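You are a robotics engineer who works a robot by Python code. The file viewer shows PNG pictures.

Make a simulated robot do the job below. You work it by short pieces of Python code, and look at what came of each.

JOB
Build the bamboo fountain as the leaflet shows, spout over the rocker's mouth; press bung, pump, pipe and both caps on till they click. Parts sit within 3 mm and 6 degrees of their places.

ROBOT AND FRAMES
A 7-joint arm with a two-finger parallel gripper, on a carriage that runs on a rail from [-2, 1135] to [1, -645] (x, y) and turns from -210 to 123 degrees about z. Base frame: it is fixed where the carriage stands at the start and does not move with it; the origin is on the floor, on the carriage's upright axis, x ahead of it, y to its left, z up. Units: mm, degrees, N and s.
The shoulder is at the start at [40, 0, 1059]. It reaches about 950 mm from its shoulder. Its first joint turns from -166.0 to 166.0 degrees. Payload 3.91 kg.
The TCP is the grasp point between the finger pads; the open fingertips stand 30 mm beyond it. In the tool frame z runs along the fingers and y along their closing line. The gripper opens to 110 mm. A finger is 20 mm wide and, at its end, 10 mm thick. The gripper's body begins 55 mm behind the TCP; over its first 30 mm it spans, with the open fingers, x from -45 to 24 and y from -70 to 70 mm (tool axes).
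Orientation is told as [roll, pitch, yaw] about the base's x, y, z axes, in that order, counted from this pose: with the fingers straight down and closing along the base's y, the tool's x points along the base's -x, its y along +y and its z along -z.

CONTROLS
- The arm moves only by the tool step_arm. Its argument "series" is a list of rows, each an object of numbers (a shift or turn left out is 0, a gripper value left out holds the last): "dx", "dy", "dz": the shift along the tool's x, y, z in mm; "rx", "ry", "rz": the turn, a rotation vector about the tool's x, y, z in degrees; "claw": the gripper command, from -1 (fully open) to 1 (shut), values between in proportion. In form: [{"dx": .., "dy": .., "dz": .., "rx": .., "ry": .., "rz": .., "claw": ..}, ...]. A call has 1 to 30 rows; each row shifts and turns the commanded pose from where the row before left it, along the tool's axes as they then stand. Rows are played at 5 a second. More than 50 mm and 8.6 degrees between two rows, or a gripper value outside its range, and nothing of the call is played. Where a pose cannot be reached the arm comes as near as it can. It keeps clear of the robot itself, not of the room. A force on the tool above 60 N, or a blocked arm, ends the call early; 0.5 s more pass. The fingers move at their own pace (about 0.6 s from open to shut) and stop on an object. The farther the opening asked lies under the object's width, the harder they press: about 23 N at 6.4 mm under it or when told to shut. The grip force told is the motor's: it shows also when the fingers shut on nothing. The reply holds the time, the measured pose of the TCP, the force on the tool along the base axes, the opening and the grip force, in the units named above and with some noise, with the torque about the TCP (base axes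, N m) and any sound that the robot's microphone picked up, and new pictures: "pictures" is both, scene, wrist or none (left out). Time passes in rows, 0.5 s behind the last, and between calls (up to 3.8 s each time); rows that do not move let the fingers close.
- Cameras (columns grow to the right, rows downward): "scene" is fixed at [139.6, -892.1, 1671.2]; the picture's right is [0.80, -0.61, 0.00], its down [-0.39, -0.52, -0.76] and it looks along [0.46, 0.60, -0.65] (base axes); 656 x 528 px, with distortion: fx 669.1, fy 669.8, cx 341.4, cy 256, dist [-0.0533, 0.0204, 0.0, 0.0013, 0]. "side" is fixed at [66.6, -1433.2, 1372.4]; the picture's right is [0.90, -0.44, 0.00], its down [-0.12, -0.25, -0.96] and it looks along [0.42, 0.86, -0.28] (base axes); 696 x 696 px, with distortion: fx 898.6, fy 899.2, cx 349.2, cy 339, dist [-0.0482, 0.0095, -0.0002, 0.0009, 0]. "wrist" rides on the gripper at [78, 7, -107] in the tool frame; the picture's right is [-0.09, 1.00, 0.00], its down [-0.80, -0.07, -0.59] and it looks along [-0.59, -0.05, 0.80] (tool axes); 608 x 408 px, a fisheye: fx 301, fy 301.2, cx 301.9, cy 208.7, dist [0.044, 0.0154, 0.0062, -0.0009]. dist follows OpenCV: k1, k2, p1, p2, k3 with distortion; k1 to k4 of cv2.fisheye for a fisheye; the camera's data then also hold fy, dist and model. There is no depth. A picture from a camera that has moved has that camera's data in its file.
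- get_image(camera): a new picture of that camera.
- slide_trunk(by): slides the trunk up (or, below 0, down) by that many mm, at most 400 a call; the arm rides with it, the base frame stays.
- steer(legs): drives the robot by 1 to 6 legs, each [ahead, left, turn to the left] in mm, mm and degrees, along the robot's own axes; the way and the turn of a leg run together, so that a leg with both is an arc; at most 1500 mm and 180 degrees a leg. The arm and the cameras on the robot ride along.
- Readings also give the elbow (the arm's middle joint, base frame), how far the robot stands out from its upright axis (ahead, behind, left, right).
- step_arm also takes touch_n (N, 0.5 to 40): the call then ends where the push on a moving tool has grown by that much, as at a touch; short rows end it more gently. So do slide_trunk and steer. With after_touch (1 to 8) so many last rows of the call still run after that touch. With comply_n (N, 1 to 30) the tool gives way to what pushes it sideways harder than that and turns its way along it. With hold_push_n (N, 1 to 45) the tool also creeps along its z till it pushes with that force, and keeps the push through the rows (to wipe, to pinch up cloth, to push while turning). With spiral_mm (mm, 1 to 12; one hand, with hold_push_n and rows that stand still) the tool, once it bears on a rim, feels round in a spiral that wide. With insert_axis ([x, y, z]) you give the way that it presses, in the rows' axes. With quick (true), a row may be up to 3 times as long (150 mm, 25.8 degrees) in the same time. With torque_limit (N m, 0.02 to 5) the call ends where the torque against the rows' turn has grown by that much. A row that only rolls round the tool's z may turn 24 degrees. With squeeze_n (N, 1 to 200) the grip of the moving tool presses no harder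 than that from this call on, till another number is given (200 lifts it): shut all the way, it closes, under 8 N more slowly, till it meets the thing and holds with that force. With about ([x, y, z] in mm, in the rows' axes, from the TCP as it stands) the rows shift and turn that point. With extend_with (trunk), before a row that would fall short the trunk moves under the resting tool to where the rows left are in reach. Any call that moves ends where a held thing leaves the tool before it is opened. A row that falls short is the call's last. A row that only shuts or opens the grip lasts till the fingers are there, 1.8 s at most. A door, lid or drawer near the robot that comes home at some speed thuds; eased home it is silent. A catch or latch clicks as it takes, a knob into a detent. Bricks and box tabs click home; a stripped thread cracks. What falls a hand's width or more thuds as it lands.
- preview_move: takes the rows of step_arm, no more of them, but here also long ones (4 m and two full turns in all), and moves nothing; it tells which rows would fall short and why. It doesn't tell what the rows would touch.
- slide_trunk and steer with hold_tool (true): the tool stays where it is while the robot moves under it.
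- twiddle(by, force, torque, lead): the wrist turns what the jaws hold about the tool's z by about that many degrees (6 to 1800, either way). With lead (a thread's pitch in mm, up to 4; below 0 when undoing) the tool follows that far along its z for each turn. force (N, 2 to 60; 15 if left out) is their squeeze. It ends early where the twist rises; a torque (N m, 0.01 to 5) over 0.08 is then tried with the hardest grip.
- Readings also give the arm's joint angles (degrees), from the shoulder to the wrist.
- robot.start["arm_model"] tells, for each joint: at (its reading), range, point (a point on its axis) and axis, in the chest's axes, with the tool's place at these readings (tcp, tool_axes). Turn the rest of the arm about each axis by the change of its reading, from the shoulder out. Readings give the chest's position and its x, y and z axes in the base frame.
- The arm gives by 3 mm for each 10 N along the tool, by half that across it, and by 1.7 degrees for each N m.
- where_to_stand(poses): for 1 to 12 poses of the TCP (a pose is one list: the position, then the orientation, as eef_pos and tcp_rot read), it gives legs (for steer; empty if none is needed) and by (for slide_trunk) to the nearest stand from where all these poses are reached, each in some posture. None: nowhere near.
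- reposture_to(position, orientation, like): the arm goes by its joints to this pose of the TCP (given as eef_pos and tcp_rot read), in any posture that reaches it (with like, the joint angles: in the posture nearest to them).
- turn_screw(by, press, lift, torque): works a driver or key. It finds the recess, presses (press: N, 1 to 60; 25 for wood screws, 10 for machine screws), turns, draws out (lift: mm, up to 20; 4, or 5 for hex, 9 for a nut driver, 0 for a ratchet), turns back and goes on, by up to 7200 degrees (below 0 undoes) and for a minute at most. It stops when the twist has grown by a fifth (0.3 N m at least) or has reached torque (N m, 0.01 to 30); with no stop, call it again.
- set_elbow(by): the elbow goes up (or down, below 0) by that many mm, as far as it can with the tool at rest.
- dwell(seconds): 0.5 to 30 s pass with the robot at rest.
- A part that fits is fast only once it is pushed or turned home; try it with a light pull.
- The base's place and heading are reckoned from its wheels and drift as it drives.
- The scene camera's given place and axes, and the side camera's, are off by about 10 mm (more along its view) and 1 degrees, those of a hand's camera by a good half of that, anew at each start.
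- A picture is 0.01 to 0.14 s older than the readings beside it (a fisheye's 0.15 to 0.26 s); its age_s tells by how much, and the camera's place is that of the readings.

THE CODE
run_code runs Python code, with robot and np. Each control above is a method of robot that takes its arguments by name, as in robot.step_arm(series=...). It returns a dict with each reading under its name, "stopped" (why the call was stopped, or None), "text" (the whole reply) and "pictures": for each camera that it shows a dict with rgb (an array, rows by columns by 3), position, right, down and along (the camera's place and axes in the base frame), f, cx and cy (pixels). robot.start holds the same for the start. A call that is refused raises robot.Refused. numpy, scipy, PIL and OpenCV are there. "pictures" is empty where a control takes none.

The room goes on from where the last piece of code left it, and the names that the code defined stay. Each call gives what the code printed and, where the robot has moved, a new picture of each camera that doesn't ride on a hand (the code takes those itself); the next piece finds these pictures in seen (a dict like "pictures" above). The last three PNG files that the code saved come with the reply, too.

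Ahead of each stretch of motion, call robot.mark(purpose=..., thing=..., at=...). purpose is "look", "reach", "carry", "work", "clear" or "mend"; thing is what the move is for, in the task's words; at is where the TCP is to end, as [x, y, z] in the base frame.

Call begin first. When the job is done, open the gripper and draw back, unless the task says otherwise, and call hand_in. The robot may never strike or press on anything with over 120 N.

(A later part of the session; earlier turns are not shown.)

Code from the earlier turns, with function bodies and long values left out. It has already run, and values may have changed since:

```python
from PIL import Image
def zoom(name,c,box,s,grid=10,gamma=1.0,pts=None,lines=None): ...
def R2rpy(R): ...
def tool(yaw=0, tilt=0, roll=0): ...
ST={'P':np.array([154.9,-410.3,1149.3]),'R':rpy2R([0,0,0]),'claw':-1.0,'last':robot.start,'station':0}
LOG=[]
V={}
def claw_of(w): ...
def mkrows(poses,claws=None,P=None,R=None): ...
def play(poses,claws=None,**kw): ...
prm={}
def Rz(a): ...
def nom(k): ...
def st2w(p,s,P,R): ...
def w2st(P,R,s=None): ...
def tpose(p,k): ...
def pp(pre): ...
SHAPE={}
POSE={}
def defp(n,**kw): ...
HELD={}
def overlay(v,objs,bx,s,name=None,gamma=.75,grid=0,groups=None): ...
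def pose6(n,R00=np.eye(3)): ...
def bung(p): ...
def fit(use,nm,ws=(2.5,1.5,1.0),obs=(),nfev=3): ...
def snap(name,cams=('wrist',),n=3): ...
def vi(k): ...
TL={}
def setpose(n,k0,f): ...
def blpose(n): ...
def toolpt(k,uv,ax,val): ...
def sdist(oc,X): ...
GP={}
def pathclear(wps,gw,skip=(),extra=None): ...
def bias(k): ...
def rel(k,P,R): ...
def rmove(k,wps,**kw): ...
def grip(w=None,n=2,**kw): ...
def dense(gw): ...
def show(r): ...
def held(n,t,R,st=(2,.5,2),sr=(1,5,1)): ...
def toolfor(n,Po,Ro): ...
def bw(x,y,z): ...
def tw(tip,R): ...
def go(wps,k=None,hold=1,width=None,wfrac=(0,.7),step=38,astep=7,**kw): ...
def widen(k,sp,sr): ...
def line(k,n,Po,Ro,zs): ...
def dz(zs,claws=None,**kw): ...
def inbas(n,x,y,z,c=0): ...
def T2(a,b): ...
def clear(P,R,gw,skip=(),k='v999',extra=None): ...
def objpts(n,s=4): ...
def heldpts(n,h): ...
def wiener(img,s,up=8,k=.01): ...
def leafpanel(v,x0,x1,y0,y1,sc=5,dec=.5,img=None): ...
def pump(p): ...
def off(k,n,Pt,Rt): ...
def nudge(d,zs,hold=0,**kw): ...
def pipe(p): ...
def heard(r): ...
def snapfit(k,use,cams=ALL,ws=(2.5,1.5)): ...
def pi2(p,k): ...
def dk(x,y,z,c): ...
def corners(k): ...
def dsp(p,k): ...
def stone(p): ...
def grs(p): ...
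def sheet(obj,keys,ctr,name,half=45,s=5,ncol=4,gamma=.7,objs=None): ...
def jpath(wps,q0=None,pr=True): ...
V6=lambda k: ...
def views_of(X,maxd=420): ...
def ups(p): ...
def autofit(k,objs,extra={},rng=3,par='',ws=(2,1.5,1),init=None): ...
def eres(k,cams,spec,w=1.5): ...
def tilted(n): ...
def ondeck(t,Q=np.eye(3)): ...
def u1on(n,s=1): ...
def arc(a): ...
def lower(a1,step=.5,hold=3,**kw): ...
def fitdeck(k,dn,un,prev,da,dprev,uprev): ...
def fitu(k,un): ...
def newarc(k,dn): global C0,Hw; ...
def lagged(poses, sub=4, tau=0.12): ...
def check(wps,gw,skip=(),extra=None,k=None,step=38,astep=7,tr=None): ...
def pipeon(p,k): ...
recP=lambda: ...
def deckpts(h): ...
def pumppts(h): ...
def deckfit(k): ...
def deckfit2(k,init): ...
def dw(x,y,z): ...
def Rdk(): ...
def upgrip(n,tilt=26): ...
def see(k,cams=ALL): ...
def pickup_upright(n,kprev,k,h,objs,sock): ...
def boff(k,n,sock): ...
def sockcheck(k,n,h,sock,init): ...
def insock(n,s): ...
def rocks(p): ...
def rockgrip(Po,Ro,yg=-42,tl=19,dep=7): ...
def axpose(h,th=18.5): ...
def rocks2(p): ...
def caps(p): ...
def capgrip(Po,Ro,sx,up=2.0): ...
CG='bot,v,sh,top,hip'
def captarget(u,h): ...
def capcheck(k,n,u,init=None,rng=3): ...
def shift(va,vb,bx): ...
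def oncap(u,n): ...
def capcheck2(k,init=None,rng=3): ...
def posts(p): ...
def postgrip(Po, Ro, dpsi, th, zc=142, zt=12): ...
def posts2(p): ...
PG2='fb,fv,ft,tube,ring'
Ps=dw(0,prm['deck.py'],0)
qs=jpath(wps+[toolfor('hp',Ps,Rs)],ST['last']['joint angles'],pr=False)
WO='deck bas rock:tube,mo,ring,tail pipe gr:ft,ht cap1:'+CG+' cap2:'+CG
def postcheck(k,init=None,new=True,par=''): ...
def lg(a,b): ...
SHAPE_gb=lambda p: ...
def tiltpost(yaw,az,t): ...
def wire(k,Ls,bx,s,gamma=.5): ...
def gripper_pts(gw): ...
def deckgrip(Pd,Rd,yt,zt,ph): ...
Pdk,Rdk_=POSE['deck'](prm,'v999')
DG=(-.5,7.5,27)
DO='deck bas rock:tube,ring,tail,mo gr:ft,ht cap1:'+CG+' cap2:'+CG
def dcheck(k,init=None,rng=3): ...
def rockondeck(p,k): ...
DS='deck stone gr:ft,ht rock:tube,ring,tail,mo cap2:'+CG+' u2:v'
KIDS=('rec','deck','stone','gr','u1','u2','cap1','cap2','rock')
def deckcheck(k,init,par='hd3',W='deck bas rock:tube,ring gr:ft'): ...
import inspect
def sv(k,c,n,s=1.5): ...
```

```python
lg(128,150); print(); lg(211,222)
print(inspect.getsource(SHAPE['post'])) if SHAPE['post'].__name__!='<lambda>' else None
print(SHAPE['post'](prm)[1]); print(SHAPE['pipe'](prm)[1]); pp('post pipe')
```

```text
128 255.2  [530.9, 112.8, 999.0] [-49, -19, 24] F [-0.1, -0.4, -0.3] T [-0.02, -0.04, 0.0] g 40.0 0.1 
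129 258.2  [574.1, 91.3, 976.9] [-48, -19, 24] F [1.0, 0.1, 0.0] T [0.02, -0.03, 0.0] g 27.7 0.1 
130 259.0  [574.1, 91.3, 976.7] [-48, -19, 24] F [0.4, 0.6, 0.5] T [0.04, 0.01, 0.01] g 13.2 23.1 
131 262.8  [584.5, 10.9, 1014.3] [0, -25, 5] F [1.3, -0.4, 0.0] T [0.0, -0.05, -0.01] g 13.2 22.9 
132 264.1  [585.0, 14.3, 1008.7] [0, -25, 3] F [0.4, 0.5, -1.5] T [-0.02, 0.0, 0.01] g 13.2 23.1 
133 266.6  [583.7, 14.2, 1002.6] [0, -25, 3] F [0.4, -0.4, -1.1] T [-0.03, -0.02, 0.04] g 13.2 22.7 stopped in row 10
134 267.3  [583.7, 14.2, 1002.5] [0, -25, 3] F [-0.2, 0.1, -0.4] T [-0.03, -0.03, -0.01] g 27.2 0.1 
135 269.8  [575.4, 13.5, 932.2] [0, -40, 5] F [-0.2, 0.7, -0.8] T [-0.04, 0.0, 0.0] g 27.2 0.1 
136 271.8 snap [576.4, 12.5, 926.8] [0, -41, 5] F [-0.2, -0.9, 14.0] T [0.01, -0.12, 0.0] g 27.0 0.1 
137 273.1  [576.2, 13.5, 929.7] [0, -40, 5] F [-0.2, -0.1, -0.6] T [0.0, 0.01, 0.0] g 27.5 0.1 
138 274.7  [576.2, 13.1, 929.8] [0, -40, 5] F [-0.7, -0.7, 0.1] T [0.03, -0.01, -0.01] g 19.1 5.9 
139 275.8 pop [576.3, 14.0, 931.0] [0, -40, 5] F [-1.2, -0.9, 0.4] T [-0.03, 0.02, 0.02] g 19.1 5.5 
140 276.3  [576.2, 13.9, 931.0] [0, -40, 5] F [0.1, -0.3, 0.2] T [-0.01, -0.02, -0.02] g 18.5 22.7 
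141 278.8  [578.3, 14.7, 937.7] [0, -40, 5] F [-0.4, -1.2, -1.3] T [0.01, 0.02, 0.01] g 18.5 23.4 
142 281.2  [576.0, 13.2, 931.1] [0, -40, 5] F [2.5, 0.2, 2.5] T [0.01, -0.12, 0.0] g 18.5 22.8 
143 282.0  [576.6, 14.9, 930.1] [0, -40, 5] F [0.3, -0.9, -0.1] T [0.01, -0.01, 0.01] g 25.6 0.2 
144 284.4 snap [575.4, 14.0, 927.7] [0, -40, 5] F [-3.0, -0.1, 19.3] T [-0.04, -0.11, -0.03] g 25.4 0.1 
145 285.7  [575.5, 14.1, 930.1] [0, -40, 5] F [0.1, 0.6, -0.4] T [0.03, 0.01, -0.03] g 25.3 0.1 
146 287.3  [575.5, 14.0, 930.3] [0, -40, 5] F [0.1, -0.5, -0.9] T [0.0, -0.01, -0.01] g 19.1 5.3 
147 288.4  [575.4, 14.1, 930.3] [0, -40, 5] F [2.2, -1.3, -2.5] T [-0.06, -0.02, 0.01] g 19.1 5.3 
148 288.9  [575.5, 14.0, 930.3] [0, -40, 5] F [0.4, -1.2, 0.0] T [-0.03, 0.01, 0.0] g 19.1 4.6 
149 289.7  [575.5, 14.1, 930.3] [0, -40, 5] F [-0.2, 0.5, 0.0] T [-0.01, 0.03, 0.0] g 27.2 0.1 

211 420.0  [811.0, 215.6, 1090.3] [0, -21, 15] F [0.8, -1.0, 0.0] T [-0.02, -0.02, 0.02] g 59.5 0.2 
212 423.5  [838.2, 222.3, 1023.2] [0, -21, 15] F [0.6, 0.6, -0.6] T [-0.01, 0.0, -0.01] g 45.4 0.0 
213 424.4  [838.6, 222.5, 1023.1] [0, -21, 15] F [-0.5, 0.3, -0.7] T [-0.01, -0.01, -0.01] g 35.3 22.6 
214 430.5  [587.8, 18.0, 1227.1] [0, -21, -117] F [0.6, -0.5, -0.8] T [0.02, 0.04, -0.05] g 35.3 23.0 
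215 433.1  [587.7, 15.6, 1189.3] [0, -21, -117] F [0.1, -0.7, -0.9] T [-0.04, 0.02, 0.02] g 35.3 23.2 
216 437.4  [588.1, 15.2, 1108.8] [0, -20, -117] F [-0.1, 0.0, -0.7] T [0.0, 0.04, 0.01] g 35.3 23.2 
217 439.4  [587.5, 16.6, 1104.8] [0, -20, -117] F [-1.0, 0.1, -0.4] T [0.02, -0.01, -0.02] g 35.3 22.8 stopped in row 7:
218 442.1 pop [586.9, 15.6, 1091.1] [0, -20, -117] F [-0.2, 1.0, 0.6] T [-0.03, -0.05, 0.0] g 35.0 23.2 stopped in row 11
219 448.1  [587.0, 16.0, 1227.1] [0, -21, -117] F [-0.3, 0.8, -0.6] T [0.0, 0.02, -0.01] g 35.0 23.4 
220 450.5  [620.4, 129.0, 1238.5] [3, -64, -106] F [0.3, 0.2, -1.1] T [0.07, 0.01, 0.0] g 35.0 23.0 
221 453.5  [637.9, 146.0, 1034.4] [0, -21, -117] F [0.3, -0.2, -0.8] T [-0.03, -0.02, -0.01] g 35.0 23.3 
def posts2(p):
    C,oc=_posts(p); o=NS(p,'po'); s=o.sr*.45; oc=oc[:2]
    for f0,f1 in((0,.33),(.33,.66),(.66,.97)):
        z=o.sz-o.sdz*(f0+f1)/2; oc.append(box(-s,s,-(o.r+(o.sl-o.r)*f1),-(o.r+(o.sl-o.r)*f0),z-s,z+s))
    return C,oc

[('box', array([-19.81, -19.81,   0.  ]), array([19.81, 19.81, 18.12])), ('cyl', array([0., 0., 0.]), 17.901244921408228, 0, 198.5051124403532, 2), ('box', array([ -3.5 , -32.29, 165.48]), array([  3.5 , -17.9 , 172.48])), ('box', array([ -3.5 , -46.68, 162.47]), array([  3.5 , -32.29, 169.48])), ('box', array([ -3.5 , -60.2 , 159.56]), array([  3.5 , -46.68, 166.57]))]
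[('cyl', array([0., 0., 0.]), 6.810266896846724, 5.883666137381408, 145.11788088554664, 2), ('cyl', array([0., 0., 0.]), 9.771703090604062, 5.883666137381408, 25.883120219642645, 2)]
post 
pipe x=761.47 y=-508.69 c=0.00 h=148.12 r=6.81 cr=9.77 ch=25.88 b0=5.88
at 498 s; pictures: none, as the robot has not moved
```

```python
lg(12,17); print(); lg(28,42); print(); lg(52,67); print(); lg(192,197); lg(203,208); print(); lg(222,232)
print(LOG[218]['text'][:900])
```

```text
12 31.6  [616.5, -178.8, 927.7] [0, 20, -20] F [0.2, -0.4, -0.7] T [-0.02, 0.02, -0.01] g 14.5 22.3 
13 34.5 snap [615.0, -178.1, 903.4] [0, 20, -20] F [2.7, -1.0, 10.9] T [0.0, 0.07, -0.01] g 14.5 22.7 
14 35.6  [615.1, -177.9, 903.3] [0, 20, -20] F [0.1, -2.8, -1.1] T [-0.1, -0.03, 0.03] g 14.5 22.8 
15 36.3  [614.8, -177.9, 903.5] [0, 20, -20] F [4.0, -1.6, -2.5] T [-0.08, -0.17, 0.02] g 14.5 23.4 
16 37.3  [616.9, -179.3, 914.3] [0, 20, -20] F [0.1, -0.4, 0.5] T [-0.04, 0.01, 0.04] g 27.9 0.0 

28 62.4  [587.0, 7.4, 912.0] [0, -22, 96] F [-0.3, 0.5, -0.5] T [0.01, -0.01, 0.01] g 37.4 23.0 
29 64.2 snap [587.6, 9.4, 904.0] [0, -22, 96] F [1.7, 5.7, 8.5] T [-0.2, 0.08, -0.01] g 37.4 23.0 
30 65.3  [587.6, 9.4, 904.0] [0, -22, 96] F [-0.4, -0.5, -1.4] T [0.05, -0.02, 0.03] g 37.4 23.3 
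31 66.0  [587.6, 9.5, 904.0] [0, -22, 96] F [-2.6, -4.2, -6.7] T [0.1, -0.06, -0.05] g 37.4 22.8 
32 67.0  [588.4, 8.5, 916.5] [0, -22, 96] F [0.5, 0.7, -0.7] T [0.03, 0.01, 0.03] g 51.2 0.1 
33 71.3  [713.2, -511.8, 977.5] [0, -25, 3] F [0.0, -0.2, 0.0] T [-0.01, 0.0, 0.0] g 40.4 0.0 
34 72.7  [755.8, -508.4, 959.3] [0, -25, 3] F [0.3, -0.6, -0.4] T [0.02, -0.02, 0.01] g 25.5 0.1 
35 73.4  [756.3, -508.9, 958.6] [0, -25, 3] F [-0.6, 0.9, 0.2] T [0.0, 0.01, -0.05] g 13.3 23.0 
36 77.9  [582.3, 12.7, 1026.8] [0, -25, 10] F [-0.3, -0.2, -1.0] T [-0.01, 0.03, 0.01] g 13.3 22.8 
37 79.2  [583.8, 12.6, 1017.8] [0, -24, 10] F [0.7, 0.1, -0.5] T [0.02, 0.01, 0.0] g 13.3 22.4 
38 81.7 snap, pop [583.2, 13.9, 1000.1] [0, -25, 10] F [-0.8, 0.3, 11.7] T [-0.02, 0.03, -0.04] g 13.3 23.2 
39 83.0  [582.7, 14.6, 1002.0] [0, -25, 10] F [0.5, -0.5, -0.8] T [-0.01, -0.04, 0.0] g 13.3 23.6 
40 84.1  [583.9, 13.3, 1005.1] [0, -25, 10] F [0.5, 0.6, -2.1] T [0.01, 0.0, -0.01] g 13.3 22.6 
41 87.1  [582.6, 14.2, 1002.2] [0, -25, 10] F [-0.7, -0.7, 5.9] T [-0.01, -0.03, -0.02] g 13.3 22.8 

52 98.3  [582.5, 13.2, 1003.1] [0, -24, 10] F [1.0, 0.2, 0.1] T [0.03, 0.03, 0.03] g 25.3 0.0 
53 100.2  [575.2, 13.2, 933.4] [0, -40, 5] F [-0.1, 0.1, -0.7] T [0.02, 0.04, 0.0] g 25.3 0.1 
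54 102.5 snap [577.7, 14.5, 927.6] [0, -40, 5] F [-1.1, -0.7, 2.3] T [-0.01, -0.02, -0.01] g 25.2 0.1 stopped in row 7:
55 103.4  [576.5, 13.7, 928.8] [0, -40, 5] F [0.0, -0.1, 0.2] T [0.02, 0.01, 0.01] g 25.3 0.0 
56 104.3  [576.5, 13.4, 928.8] [0, -40, 5] F [0.2, -1.2, 0.2] T [0.01, 0.01, 0.08] g 19.4 5.8 
57 105.4 pop [576.4, 14.4, 932.6] [0, -40, 5] F [-0.3, 0.7, -2.0] T [-0.04, -0.01, 0.01] g 19.4 6.1 
58 108.2  [575.0, 14.1, 939.0] [0, -40, 5] F [-0.1, 0.0, -1.5] T [-0.01, 0.03, -0.02] g 18.4 22.3 
59 109.6  [576.2, 12.6, 929.4] [0, -40, 5] F [-1.4, 0.0, 3.1] T [-0.01, -0.01, 0.03] g 18.4 22.8 
60 110.8  [576.1, 12.6, 929.7] [0, -40, 5] F [0.6, -0.2, -0.3] T [0.0, -0.01, 0.02] g 24.7 0.0 
61 112.0 snap [576.2, 12.8, 927.2] [0, -40, 5] F [-1.5, -0.5, 11.4] T [-0.02, -0.08, -0.02] g 24.8 0.0 
62 113.1  [577.6, 12.5, 929.1] [0, -40, 5] F [0.3, -0.2, -0.4] T [-0.01, -0.02, 0.02] g 24.4 0.0 
63 114.2  [577.1, 14.3, 929.3] [0, -40, 5] F [0.1, 1.0, -0.5] T [-0.03, 0.01, -0.01] g 19.1 5.6 
64 115.3  [577.1, 14.4, 929.3] [0, -40, 5] F [0.1, 0.5, -2.3] T [-0.01, -0.02, 0.01] g 19.1 5.5 
65 116.0  [578.0, 15.5, 929.8] [0, -40, 5] F [-1.0, -0.1, -0.6] T [-0.02, 0.02, -0.01] g 30.1 0.1 
66 118.0  [501.5, 39.0, 1069.0] [0, -10, 0] F [0.2, -0.6, 0.1] T [0.02, 0.01, -0.01] g 30.1 0.1 

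192 384.8  [629.5, -118.3, 1044.2] [0, 0, 5] F [0.2, 0.0, 0.3] T [0.01, 0.01, -0.02] g 28.6 23.3 
193 387.5 snap [628.8, -118.0, 1036.0] [0, 0, 5] F [-0.2, 0.4, -0.2] T [0.02, -0.05, -0.05] g 28.6 22.8 stopped in row 9:
194 388.6  [628.6, -117.9, 1035.8] [0, 0, 5] F [-0.8, -0.8, 8.3] T [-0.01, 0.06, 0.02] g 28.6 22.9 
195 390.1  [627.7, -115.9, 1036.2] [0, 0, 5] F [-0.2, -0.7, -1.3] T [0.01, 0.01, -0.03] g 28.6 22.9 
196 390.8  [628.7, -117.6, 1036.0] [0, 0, 5] F [0.0, -0.7, 4.2] T [-0.07, -0.01, 0.02] g 28.6 22.5 
203 405.0  [571.4, -122.7, 1046.3] [0, 1, 5] F [-0.7, 0.7, -0.3] T [0.04, 0.03, 0.01] g 28.5 23.2 
204 407.8 snap [571.5, -122.6, 1035.3] [0, 0, 5] F [0.6, 0.5, -0.2] T [0.03, -0.03, 0.02] g 28.5 23.5 stopped in row 11
205 408.8  [571.2, -122.8, 1039.0] [0, 0, 5] F [-1.3, 0.8, -0.7] T [0.03, 0.02, 0.02] g 28.5 23.2 
206 409.6  [571.3, -123.4, 1036.3] [0, 0, 5] F [-0.5, 1.3, 4.8] T [0.03, 0.01, 0.01] g 28.5 22.9 
207 410.8  [571.3, -123.3, 1036.4] [0, 0, 5] F [-0.6, -0.3, -0.6] T [0.01, -0.01, -0.03] g 43.4 0.2 

222 455.1  [638.9, 144.9, 1023.7] [0, -21, -117] F [0.9, -0.5, -0.7] T [0.0, -0.01, -0.02] g 35.0 23.0 stopped in row 6:
223 455.8  [638.6, 146.7, 1024.5] [0, -21, -117] F [-0.1, 0.1, -0.1] T [-0.02, 0.01, 0.01] g 55.8 0.0 
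224 459.5  [650.8, 170.9, 1095.9] [0, -21, -117] F [-0.3, -0.6, -0.3] T [0.01, -0.03, 0.0] g 55.8 0.0 
225 462.0  [584.7, 15.4, 1081.6] [0, 0, -85] F [-0.9, -0.5, 0.0] T [0.0, -0.01, -0.01] g 33.9 0.0 
226 464.0  [586.8, 14.1, 1052.6] [0, 0, -85] F [0.3, -0.5, 0.0] T [0.01, -0.01, -0.01] g 22.9 0.1 
227 465.6  [587.5, 14.7, 1052.1] [0, 0, -85] F [0.4, -0.7, -0.7] T [0.02, 0.04, 0.02] g 13.5 6.0 
228 467.7  [587.6, 14.2, 1058.3] [0, 0, -85] F [0.1, -0.7, -1.7] T [-0.03, -0.01, 0.04] g 13.5 5.9 
229 468.5  [588.1, 15.1, 1058.5] [0, 0, -85] F [0.8, 0.3, -1.2] T [-0.03, 0.01, 0.0] g 13.0 22.7 
230 470.9  [588.0, 14.7, 1051.0] [0, 0, -85] F [-1.4, 1.0, 14.4] T [0.01, 0.14, -0.02] g 13.0 23.1 
231 472.0  [588.1, 14.7, 1044.3] [0, 0, -85] F [-1.2, -0.1, 16.8] T [-0.01, 0.17, 0.0] g 13.0 22.5 
clock: 442.1
eef_pos: [586.9, 15.6, 1091.1]
tcp_rot: [0.0, -20.3, -117.3]
contact_force: [-0.2, 1.0, 0.6]
ft_torque: [-0.03, -0.05, 0.0]
grip_width: 35.0
grip_force: 23.2
joint angles: [2.8, 35.5, -6.7, 83.5, -16.5, 68.7, 115.6]
elbow: [290.6, 138.2, 1424.4]
joints allow a turn about the tool's z of: [110.0, -310.0]
trunk travel left (down, up): [-582.0, 8.0]
robot x, y, heading: [1.4, 154.2, -0.3]
stands out: [669.0, 209.0, 1191.0, 1010.0]
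chest position: [0.5, 154.8, 1135.4]
chest axes: [[1.0, -0.0029, 0.0], [0.0029, 1.0, 0.0], [0.0, 0.0, 1.0]]
heard: pop
stops so far: 1, the hardest at 64 N
stopped in row 11: the force on the tool changed by as much as was asked; the commanded pose now lies on the row's line, as far along as the tool got
at 498 s; pictures: none, as the robot has not moved
```

```python
Ppk=Pdk+Rdk_@np.array([-22,-100,0.]); zr=prm['tab.z']+prm['bas.h']; print(zr,POSE['deck'](prm,'v151')[0], POSE['bas'](prm,'v999')[0])
Ppk[2]=zr+prm['deck.t']
def dk(x,y,z): return toolfor('hd3',Pdk+Rdk_@np.array([x,y,z]),Rdk_)
h=Ppk[2]-Pdk[2]; print('h',h)
W=[dk(-8,-52,150),dk(-20,-92,110),dk(-22,-100,h+6)]
hp_=heldpts('deck','hd3')
print('deck',check(W,75,skip=KIDS,extra=hp_,tr='pipe'))
print('grip',check(W,75,skip=KIDS))
qs=jpath(W,pr=False); print(np.round(qs[0]),np.round(qs[-1]))
# gripper pressing the pump with the deck parked
defp('dkp',x=(Ppk[0],2),y=(Ppk[1],2),z=(Ppk[2],.5),a=(0,.2),b=(0,.2),c=(0,1))
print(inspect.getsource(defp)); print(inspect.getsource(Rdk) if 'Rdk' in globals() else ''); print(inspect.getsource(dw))
```

```text
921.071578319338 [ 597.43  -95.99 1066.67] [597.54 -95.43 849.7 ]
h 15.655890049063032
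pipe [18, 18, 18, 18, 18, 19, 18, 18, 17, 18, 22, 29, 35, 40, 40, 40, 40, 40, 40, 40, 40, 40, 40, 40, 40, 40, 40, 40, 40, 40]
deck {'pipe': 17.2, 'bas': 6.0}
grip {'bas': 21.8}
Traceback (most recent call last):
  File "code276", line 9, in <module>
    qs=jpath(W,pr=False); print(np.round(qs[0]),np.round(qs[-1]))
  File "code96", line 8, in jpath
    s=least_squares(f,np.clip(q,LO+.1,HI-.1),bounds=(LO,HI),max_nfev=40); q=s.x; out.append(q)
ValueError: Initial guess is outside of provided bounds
at 498 s; pictures: none, as the robot has not moved
```

```python
defp('dkp',x=(Ppk[0],2),y=(Ppk[1],2),z=(Ppk[2],.5),a=(0,.2),b=(0,.2),c=(0,1))
robot.mark(purpose='mend',thing='deck: rest it on the basin rim to reach the pump',at=[float(x) for x in rel('v150',*dk(-22,-100,h))[0]])
r=go(W,k='v150',hold=2,step=26)
print(heard(r))
see('v152'); HELD['v152']='deck'; widen('v152',1.5,.3)
for c_ in 'xyzabc': prm['v152.'+c_]=prm['v150.'+c_]
fit({'v152_wrist':'deck bas rock:tube,ring gr:ft','v152_scene':DS+' fin','v152_side':DS+' fin'},V6('v152')+' hd3',ws=(3,2,1.5,1)); pp('v152 hd3')
off('v152','deck',Ppk,Rdk_)
a=overlay('v152_scene',['deck','bas','pipe'],(160,130,440,380),3); b=overlay('v152_side',['deck','bas','pipe'],(170,220,450,470),3)
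Image.fromarray(np.hstack([a,b])).save('a.png')
```

```text
t 500.7 pos [587.7, -234.5, 971.6] rot [0.2, 27.2, -84.8] F [0.24, 0.48, -8.72] T [-0.18, -0.04, -0.01] grip 74.6 22.6 q [35, 52, 14, 78, 13, 66, 52] trunk 1137.3
   >> stops so far: 1, the hardest at 64 N
   err [ 0.6 -1.2  1.9] [ 0.26  0.37 -0.36]
[]
w 3 n 799 mad 0.34
w 2 n 793 mad 0.31
w 1.5 n 785 mad 0.31
w 1 n 769 mad 0.3
v152 x=0.76(0.10) y=0.20(0.11) z=0.72(0.10) a=0.18(0.06) b=0.35(0.04) c=0.01(0.05)
hd3 x=19.35(0.08) y=-0.41(0.04) z=46.98(0.08) a=-0.04(0.02) b=-0.53(0.05) c=0.32(0.05)
v152 offset [0.57 0.78 7.16] rot [ 0.06  0.3  -0.02] bias [ 1.5  -1.41  2.34]
at 501 s; pictures: scene, side, a.png
```

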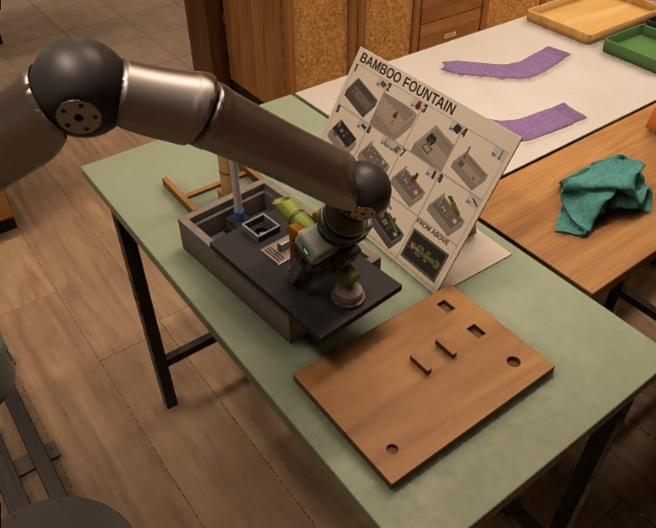

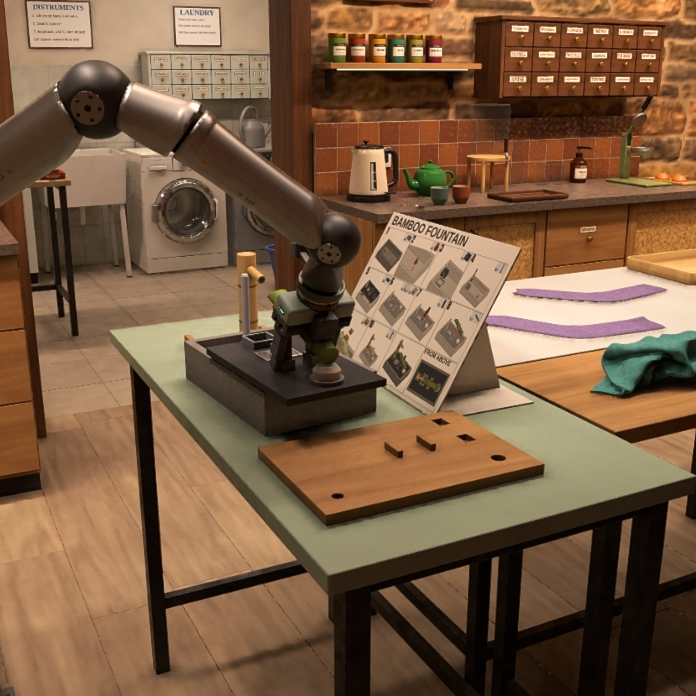

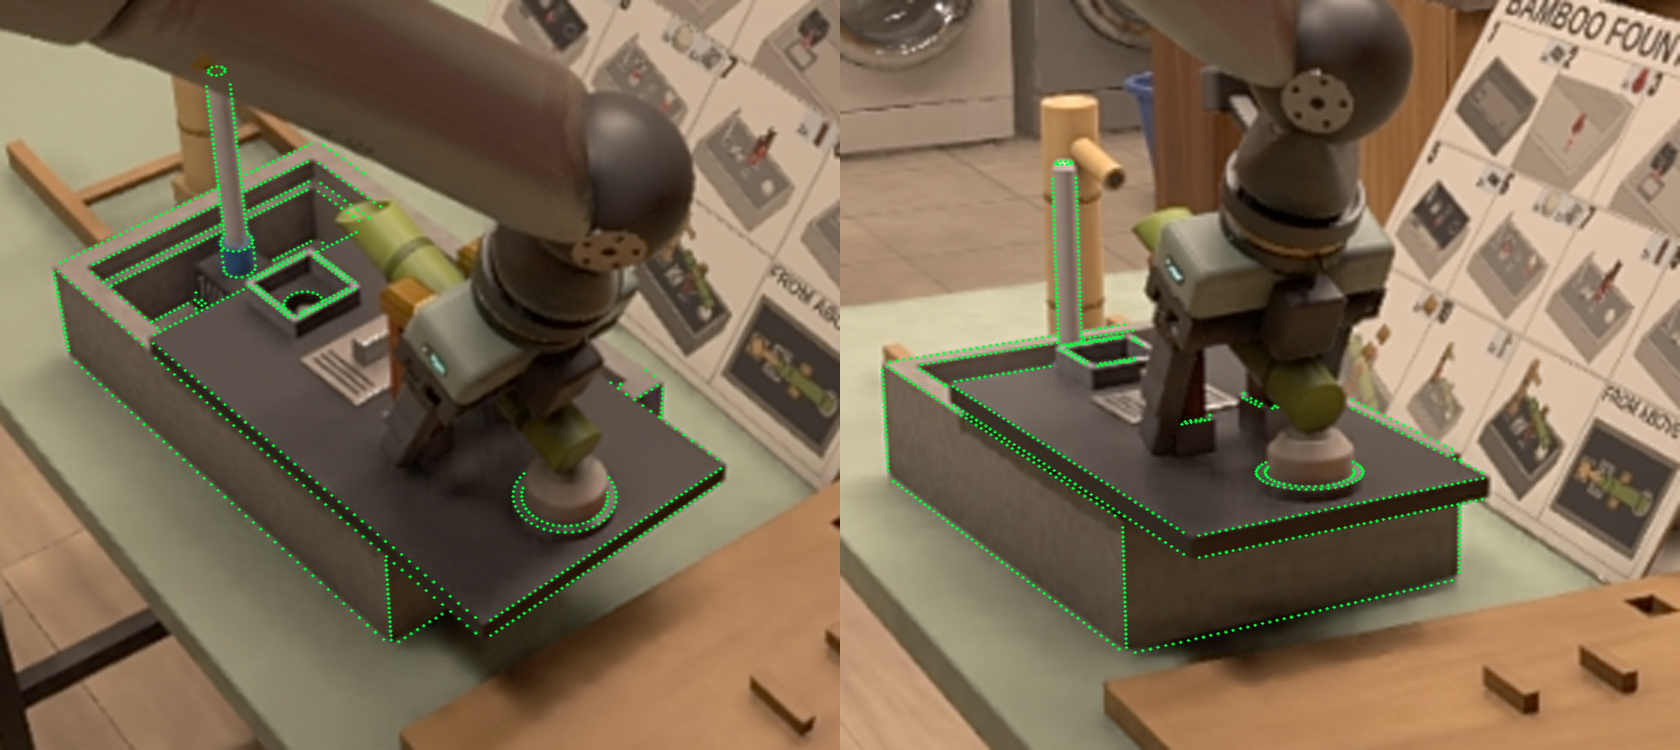

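```python
r=dz([-2.5,-5,-6.5,-7.5,-8.5,-9.3,-10,-10,-10],touch_n=7.5); print(heard(r))
```

```text
t 502.3 pos [587.3, -233.5, 965.6] rot [0.3, 27.4, -84.6] F [0.2, -0.7, -6.1] T [0.05, -0.01, 0.11] grip 74.6 22.8 q [35, 52, 14, 78, 14, 66, 52] trunk 1137.2
   >> stops so far: 1, the hardest at 64 N
   >> stopped in row 5: the force on the tool changed by as much as was asked; the commanded pose now lies on the row's line, as far along as the tool got
[]
at 502 s; pictures: scene, side
```

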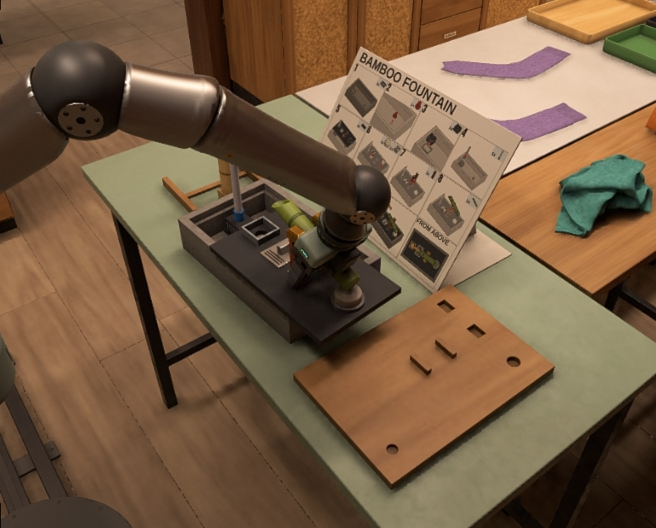

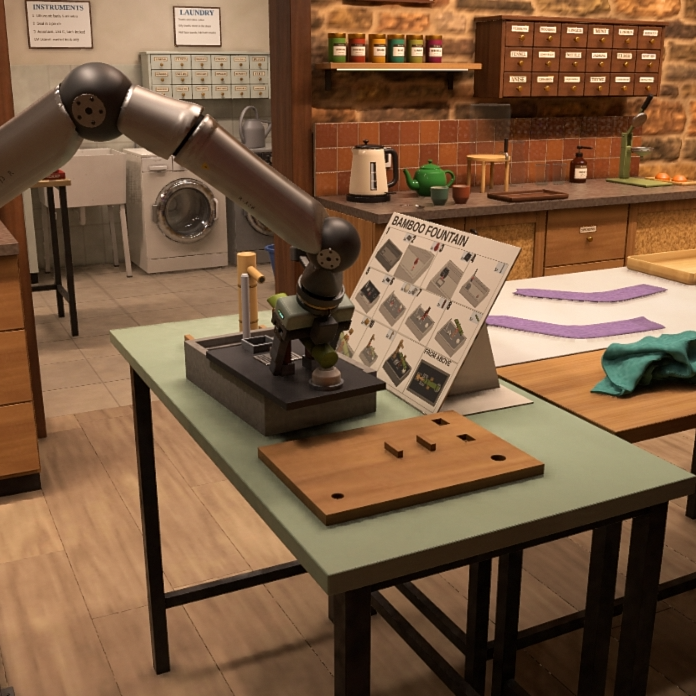

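```python
r=dz([-1,-1.8,-1.8]); print(heard(r))
if abs(r['contact_force'][2])<4.5:
    r=grip(88,2); print(heard(r))
    setpose('deck',153,pose6('dkp',Rdk_))
    see('v153'); widen('v153',1.5,.3)
    for c_ in 'xyzabc': prm['v153.'+c_]=prm['v152.'+c_]
    fit({'v153_wrist':'deck bas rock:tube,ring gr:ft cap1:bot,v,sh,top,hip cap2:bot,v,sh,top,hip','v153_scene':DS+' fin','v153_side':DS+' fin'},V6('v153')+' dkp',ws=(3,2,1.5,1)); pp('v153 dkp')
    off('v153','deck',Ppk,Rdk_)
    P,R=tpose(prm,'v153'); print(clear(P,R,88,skip=('rec',)))
    a=overlay('v153_scene',['deck','bas','pipe'],(160,130,440,380),3); b=overlay('v153_side',['deck','bas','pipe'],(170,220,450,470),3)
    Image.fromarray(np.hstack([a,b])).save('a.png')
```

```text
t 503.0 pos [587.4, -233.5, 965.6] rot [0.2, 27.4, -84.6] F [-2.3, -1.3, -0.3] T [0.14, -0.22, -0.03] grip 74.6 23.3 q [35, 52, 14, 78, 14, 66, 52] trunk 1137.4
   >> stops so far: 1, the hardest at 64 N
   err [0.1 0.  1.8] [-0.01  0.09  0.05]
[]
t 505.4 pos [587.9, -234.4, 965.0] rot [0.5, 27.2, -84.5] F [-0.1, -0.2, -0.68] T [-0.01, 0.04, -0.01] grip 87.4 0.2 q [35, 52, 14, 78, 14, 65, 52] trunk 1137.3
   >> stops so far: 1, the hardest at 64 N
   err [ 0.6 -0.9  1.2] [-0.18 -0.2   0.01]
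[]
w 3 n 1093 mad 0.58
w 2 n 1083 mad 0.47
w 1.5 n 1060 mad 0.43
w 1 n 963 mad 0.35
v153 x=0.48(0.11) y=-0.16(0.15) z=2.34(0.11) a=-0.66(0.06) b=0.74(0.04) c=-0.16(0.05)
dkp x=584.61(0.09) y=-195.45(0.14) z=933.12(0.10) a=-0.02(0.03) b=0.06(0.05) c=-0.12(0.04)
v153 offset [0.05 1.06 1.01] rot [-0.02  0.07 -0.12] bias [ 0.8  -1.08  4.  ]
{'bas': 18.3, 'deck': 3.1, 'u1': 6.0, 'u2': 5.3, 'rock': 2.8, 'cap1': 3.1, 'cap2': 2.5}
at 505 s; pictures: scene, side, a.png
```

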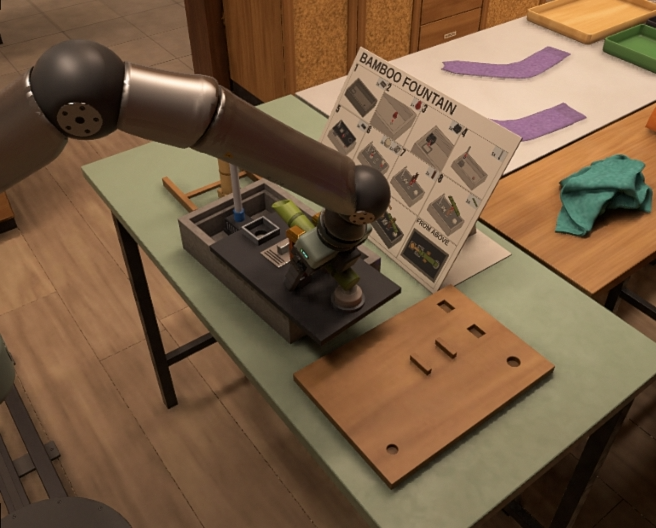

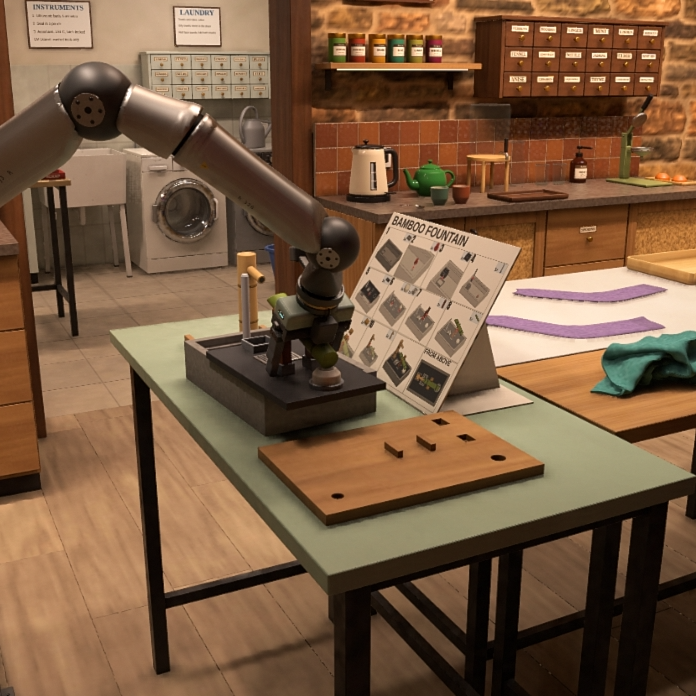

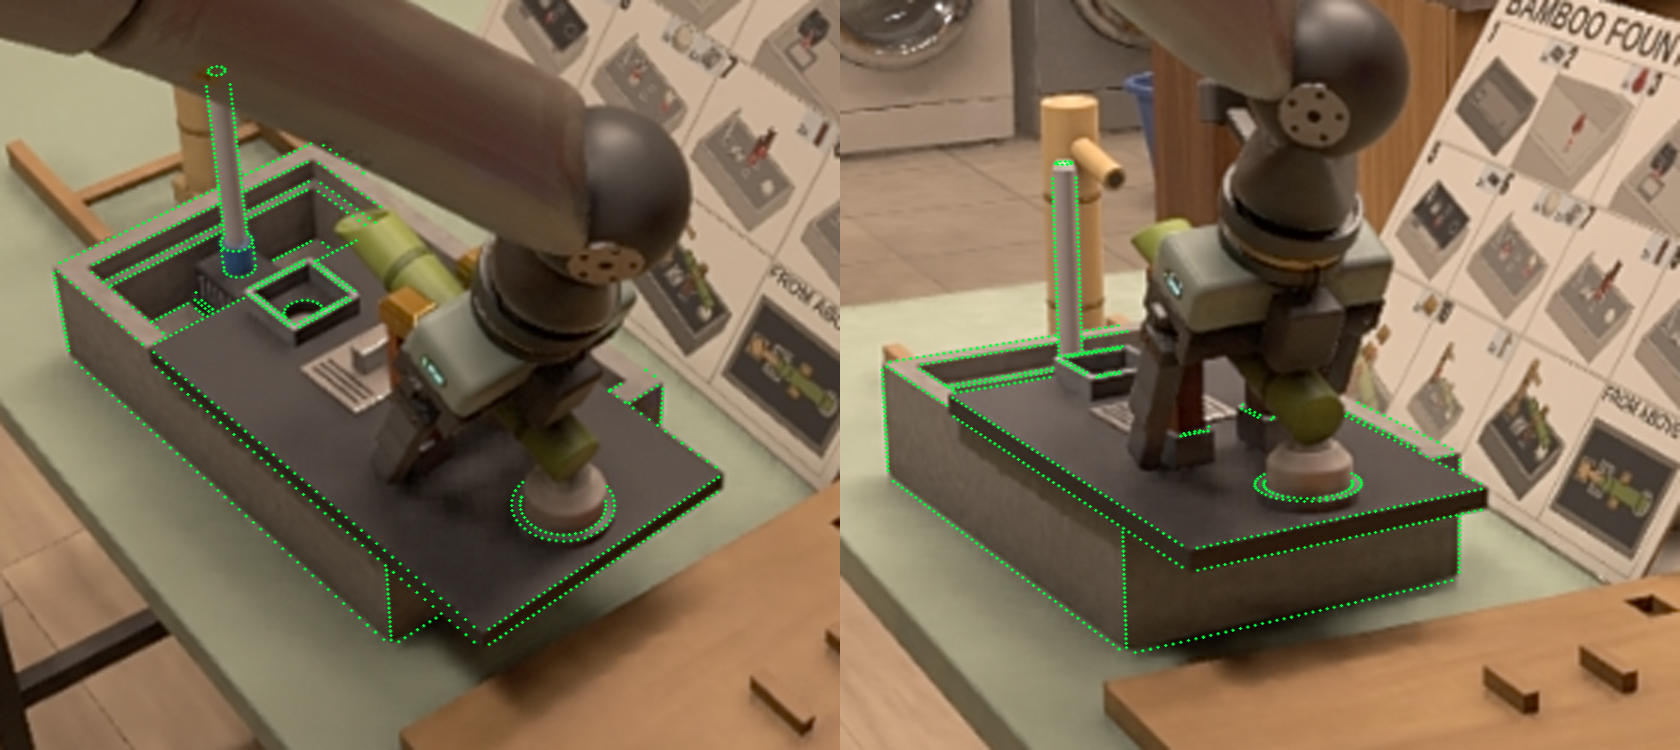

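```python
for k in ['v82','v83','v84','v85','v86','v87','v88']:
    try:
        P,R=tpose(prm,k); print(k,P,R2rpy(R),nom(k)[0],POSE['pump'](prm,k)[0])
    except Exception as e: print(k,e)
Ppu,Rpu=POSE['pump'](prm,'v999'); print(Ppu,R2rpy(Rpu),POSE['pipe'](prm,'v999')[0])
Rp=tool(5,40)
for z in (926,927,928,929,930):
    print(z,clear(np.array([576,13.3,z]),Rp,25,skip=('rec',)))
```

```text
v82 [576.09  12.3  932.11] [ -0.3  -40.07   5.28] [575.35  13.43 932.18] [587.88  14.15 864.98]
v83 [576.26  13.69 929.13] [ -0.34 -40.05   5.36] [576.4   13.59 929.32] [587.88  14.15 864.98]
v84 [576.15  14.87 930.97] [ -0.34 -39.97   5.25] [576.68  13.64 930.87] [587.88  14.15 864.98]
v85 [577.08  13.55 938.48] [ -0.3  -40.02   5.31] [577.87  14.07 937.76] [589.16  14.31 874.53]
v86 [575.68  13.17 930.45] [ -0.43 -40.28   5.28] [576.38  12.52 931.13] [588.06  13.82 866.55]
v87 [575.77  13.28 929.39] [  0.02 -39.89   5.15] [575.25  13.65 929.99] [587.88  14.15 864.98]
v88 [ 625.44 -164.03  995.12] [ 0.2  -0.3   5.32] [ 624.61 -164.44  994.97] [587.88  14.15 864.98]
[587.88  14.15 864.98] [-180.      0.   -174.95] [587.75  14.29 891.42]
926 {'bas': 5.3, 'deck': 21.6, 'pump': -0.3, 'pipe': 3.4}
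927 {'bas': 5.4, 'deck': 22.5, 'pump': 0.7, 'pipe': 3.4}
928 {'bas': 5.4, 'deck': 23.4, 'pump': 1.7, 'pipe': 3.4}
929 {'bas': 5.4, 'deck': 24.3, 'pump': 2.7, 'pipe': 3.4}
930 {'bas': 5.4, 'deck': 25.3, 'pump': 3.7, 'pipe': 3.4}
at 505 s; pictures: none, as the robot has not moved
```

```python
P0,R0_=tpose(prm,'v153'); R0_=Rdk_@tool(-90,-27); zt=R0_[:,2]
Pw,Rw=st2w(prm,4,ST['P'],ST['R']); print(P0,Pw,R2rpy(Rw))
Pdg,Rdg=deckgrip(*POSE['deck'](prm,'v999'),*DG); print(Pdg,R2rpy(Rdg))
for d in (0,10,20,30,50,70,90,110,130): print(d,clear(Pdg-Rdg[:,2]*d,Rdg,92,skip=('rec',)))
Pp=np.array([575.9,13.3,928.]); Rp=tool(5,40); ex=Rz(5)@np.array([1,0,0.])
W2=[(Pdg-Rdg[:,2]*100+[0,0,6],Rdg),(np.array([520,-200,1100.]),tool(-55,-5)),(np.array([490,-60,1050.]),tool(-12,26)),(Pp-ex*52+[0,0,52],Rp)]
S0=(ST['P'].copy(),ST['R'].copy())
ST['P'],ST['R']=w2st(Pdg-Rdg[:,2]*45,Rdg)
print(check(W2,92,skip=('rec',),tr='rock')); print(check(W2,92,skip=('rec',),tr='pipe'))
ST['P'],ST['R']=w2st(*W2[-1])
print(check([(Pp-ex*14+[0,0,16],Rp),(Pp+[0,0,5],Rp)],30,skip=('rec',)))
ST['P'],ST['R']=S0
print(robot.preview_move(series=mkrows([rel('v153',*w) for w in W2+[(Pp,Rp)]]))['text'])
print(ST['last'].keys())
```

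```text
[ 588.73 -234.21  967.8 ] [ 587.93 -233.14  963.8 ] [  0.3  27.4 -84.6]
[ 588.13 -234.55  967.36] [ -0.07  26.98 -84.95]
0 {'bas': 16.5, 'deck': 3.0, 'u1': 6.6, 'u2': 6.0, 'rock': 2.3, 'cap1': 3.8, 'cap2': 3.1}
10 {'bas': 24.9, 'deck': 9.1, 'u1': 13.3, 'u2': 12.9, 'rock': 12.3, 'cap1': 8.7, 'cap2': 8.1}
20 {'bas': 32.9, 'deck': 9.8, 'u1': 13.3, 'u2': 13.0, 'rock': 22.2, 'cap1': 16.8, 'cap2': 16.3}
30 {'deck': 16.4, 'u1': 13.4, 'u2': 13.1, 'rock': 23.4, 'cap1': 16.8, 'cap2': 16.3}
50 {'deck': 34.9, 'u1': 13.8, 'u2': 13.6, 'rock': 24.9, 'cap1': 16.8, 'cap2': 16.2}
70 {'u1': 18.2, 'u2': 17.8, 'rock': 26.2, 'cap1': 18.3, 'cap2': 17.8}
90 {'u1': 25.4, 'u2': 24.8, 'rock': 36.8, 'cap1': 21.5, 'cap2': 20.9}
110 {'u1': 36.4, 'u2': 35.9, 'cap1': 31.3, 'cap2': 30.6}
130 {}
rock [25, 25, 25, 25, 26, 28, 31, 34, 38, 40, 40, 40, 40, 40, 40, 39, 37, 36, 34, 33, 31, 29, 28, 27, 26, 26, 25, 27, 30, 33, 37, 40, 40, 40, 40, 40, 40, 40, 40, 40, 40, 40, 40, 40, 40, 40, 40, 40, 40, 40, 40, 40, 40, 40, 40, 40, 40, 40, 40, 40, 40, 40, 40, 40, 40, 40]
{'deck': 19.3, 'u1': 13.6, 'u2': 13.3, 'rock': 24.9, 'cap1': 16.8, 'cap2': 16.2, 'bas': 29.5}
pipe [40, 40, 40, 40, 40, 40, 40, 40, 40, 40, 40, 40, 40, 40, 40, 40, 40, 40, 40, 40, 40, 40, 40, 40, 40, 40, 40, 40, 40, 40, 40, 40, 40, 40, 40, 40, 40, 40, 40, 40, 40, 40, 40, 40, 40, 40, 40, 40, 40, 40, 40, 40, 40, 40, 40, 40, 40, 40, 40, 40, 40, 40, 40, 40, 40, 40]
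{'deck': 19.3, 'u1': 13.6, 'u2': 13.3, 'rock': 24.9, 'cap1': 16.8, 'cap2': 16.2, 'bas': 29.5}
{'bas': 2.8, 'pipe': 5.9, 'deck': 28.1, 'pump': 6.7}
every row is in reach
dict_keys(['stopped', 'text', 'clock', 'eef_pos', 'tcp_rot', 'contact_force', 'mean force', 'ft_torque', 'grip_width', 'grip_force', 'joint angles', 'elbow', "joints allow a turn about the tool's z of", 'trunk travel left (down, up)', 'robot x, y, heading', 'stands out', 'chest position', 'chest axes', 'stops so far', 'pictures'])
at 505 s; pictures: scene, side
```

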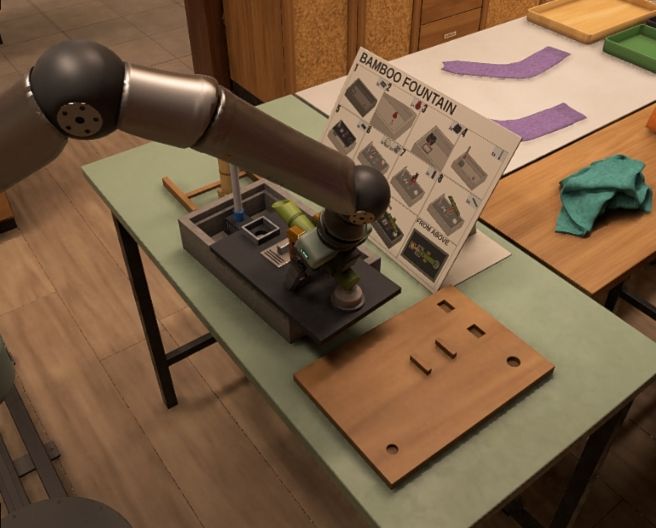

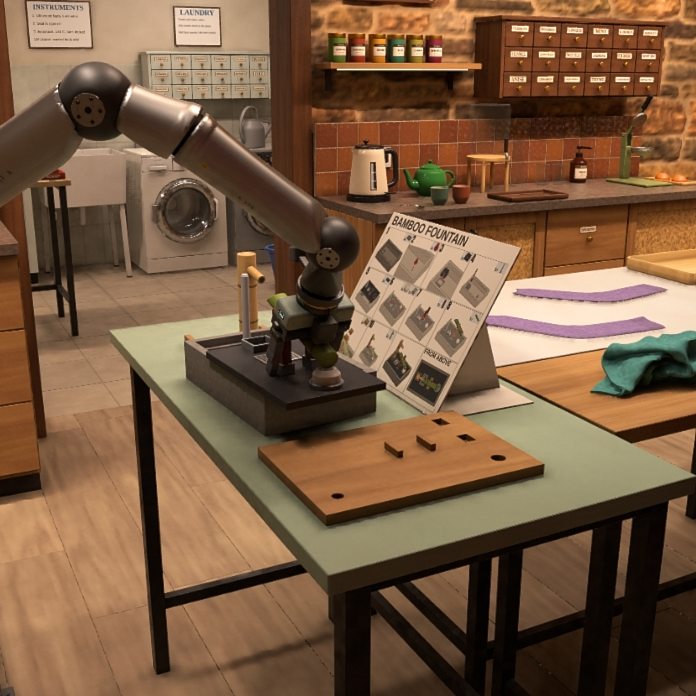

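```python
robot.mark(purpose='mend',thing='pump: reach it to press it home again',at=[float(x) for x in w2st(Pp+[0,0,5],Rp)[0]])
Pc=ST['P'].copy(); Rc=ST['R']; z_=Rc[:,2]
r=play([(Pc+[0,0,.6]-z_*d,Rc) for d in (5,10,15,20)],[claw_of(92)]*4,touch_n=5)
assert not r['stopped']
W2=[(Pdg-Rdg[:,2]*50,Rdg)]+W2
c=check(W2,92,skip=('rec',)); print(c); assert min(c.values())>7
r=go(W2,hold=4,width=34,wfrac=(.45,.9)); print(heard(r))
see('v154'); widen('v154',2,.2)
autofit('v154','bas pump pipe deck',extra={'v154_scene':'fin','v154_side':'fin'})
P,R=tpose(prm,'v154'); print(P-W2[-1][0],R2rpy(R),bias('v154')[0])
overlay('v154_wrist',['bas','pump','pipe','deck','fin'],(60,0,560,408),2.6,'a.png');
```

```text
t 506.6 pos [587.0, -241.9, 982.0] rot [0.5, 27.2, -84.5] F [0.1, -0.1, -0.7] T [0.02, 0.01, 0.02] grip 91.9 0.1 q [36, 51, 14, 77, 14, 67, 52] trunk 1137.3
   >> stops so far: 1, the hardest at 64 N
   err [-1.1  0.8 -0.2] [-0.18 -0.2   0.01]
{'bas': 29.5, 'deck': 9.2, 'u1': 13.2, 'u2': 13.0, 'rock': 20.0, 'cap1': 15.9, 'cap2': 15.2}
t 512.5 pos [522.9, 9.0, 976.9] rot [-0.4, -40.2, 5.7] F [0.22, 0.43, 0.09] T [-0.01, -0.03, 0.01] grip 33.7 0.1 q [-49, 36, -48, 135, -39, -29, 53] trunk 1137.0
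   >> stops so far: 1, the hardest at 64 N
   err [-0.6  0.6 -3.1] [-0.29 -0.23  0.44]
[]
[(-557, [-1.1, -1.4, 0.5]), (-557, [-1.1, -1.4, 0.6]), (-557, [-1.1, -1.4, 0.5]), (-247, [-1.0, 0.9, 0.3]), (-213, [0.7, 0.9, -0.1])]
w 2 n 722 mad 0.43
w 1.5 n 707 mad 0.42
w 1 n 685 mad 0.4
v154 x=-1.00(0.06) y=-1.30(0.05) z=0.49(0.04) a=-0.04(0.02) b=-0.03(0.02) c=-0.07(0.03)
[-0.97 -1.01 -1.62] [ -0.51 -40.23   5.63] [-0.97 -1.01 -1.62]
at 513 s; pictures: scene, side, a.png
```

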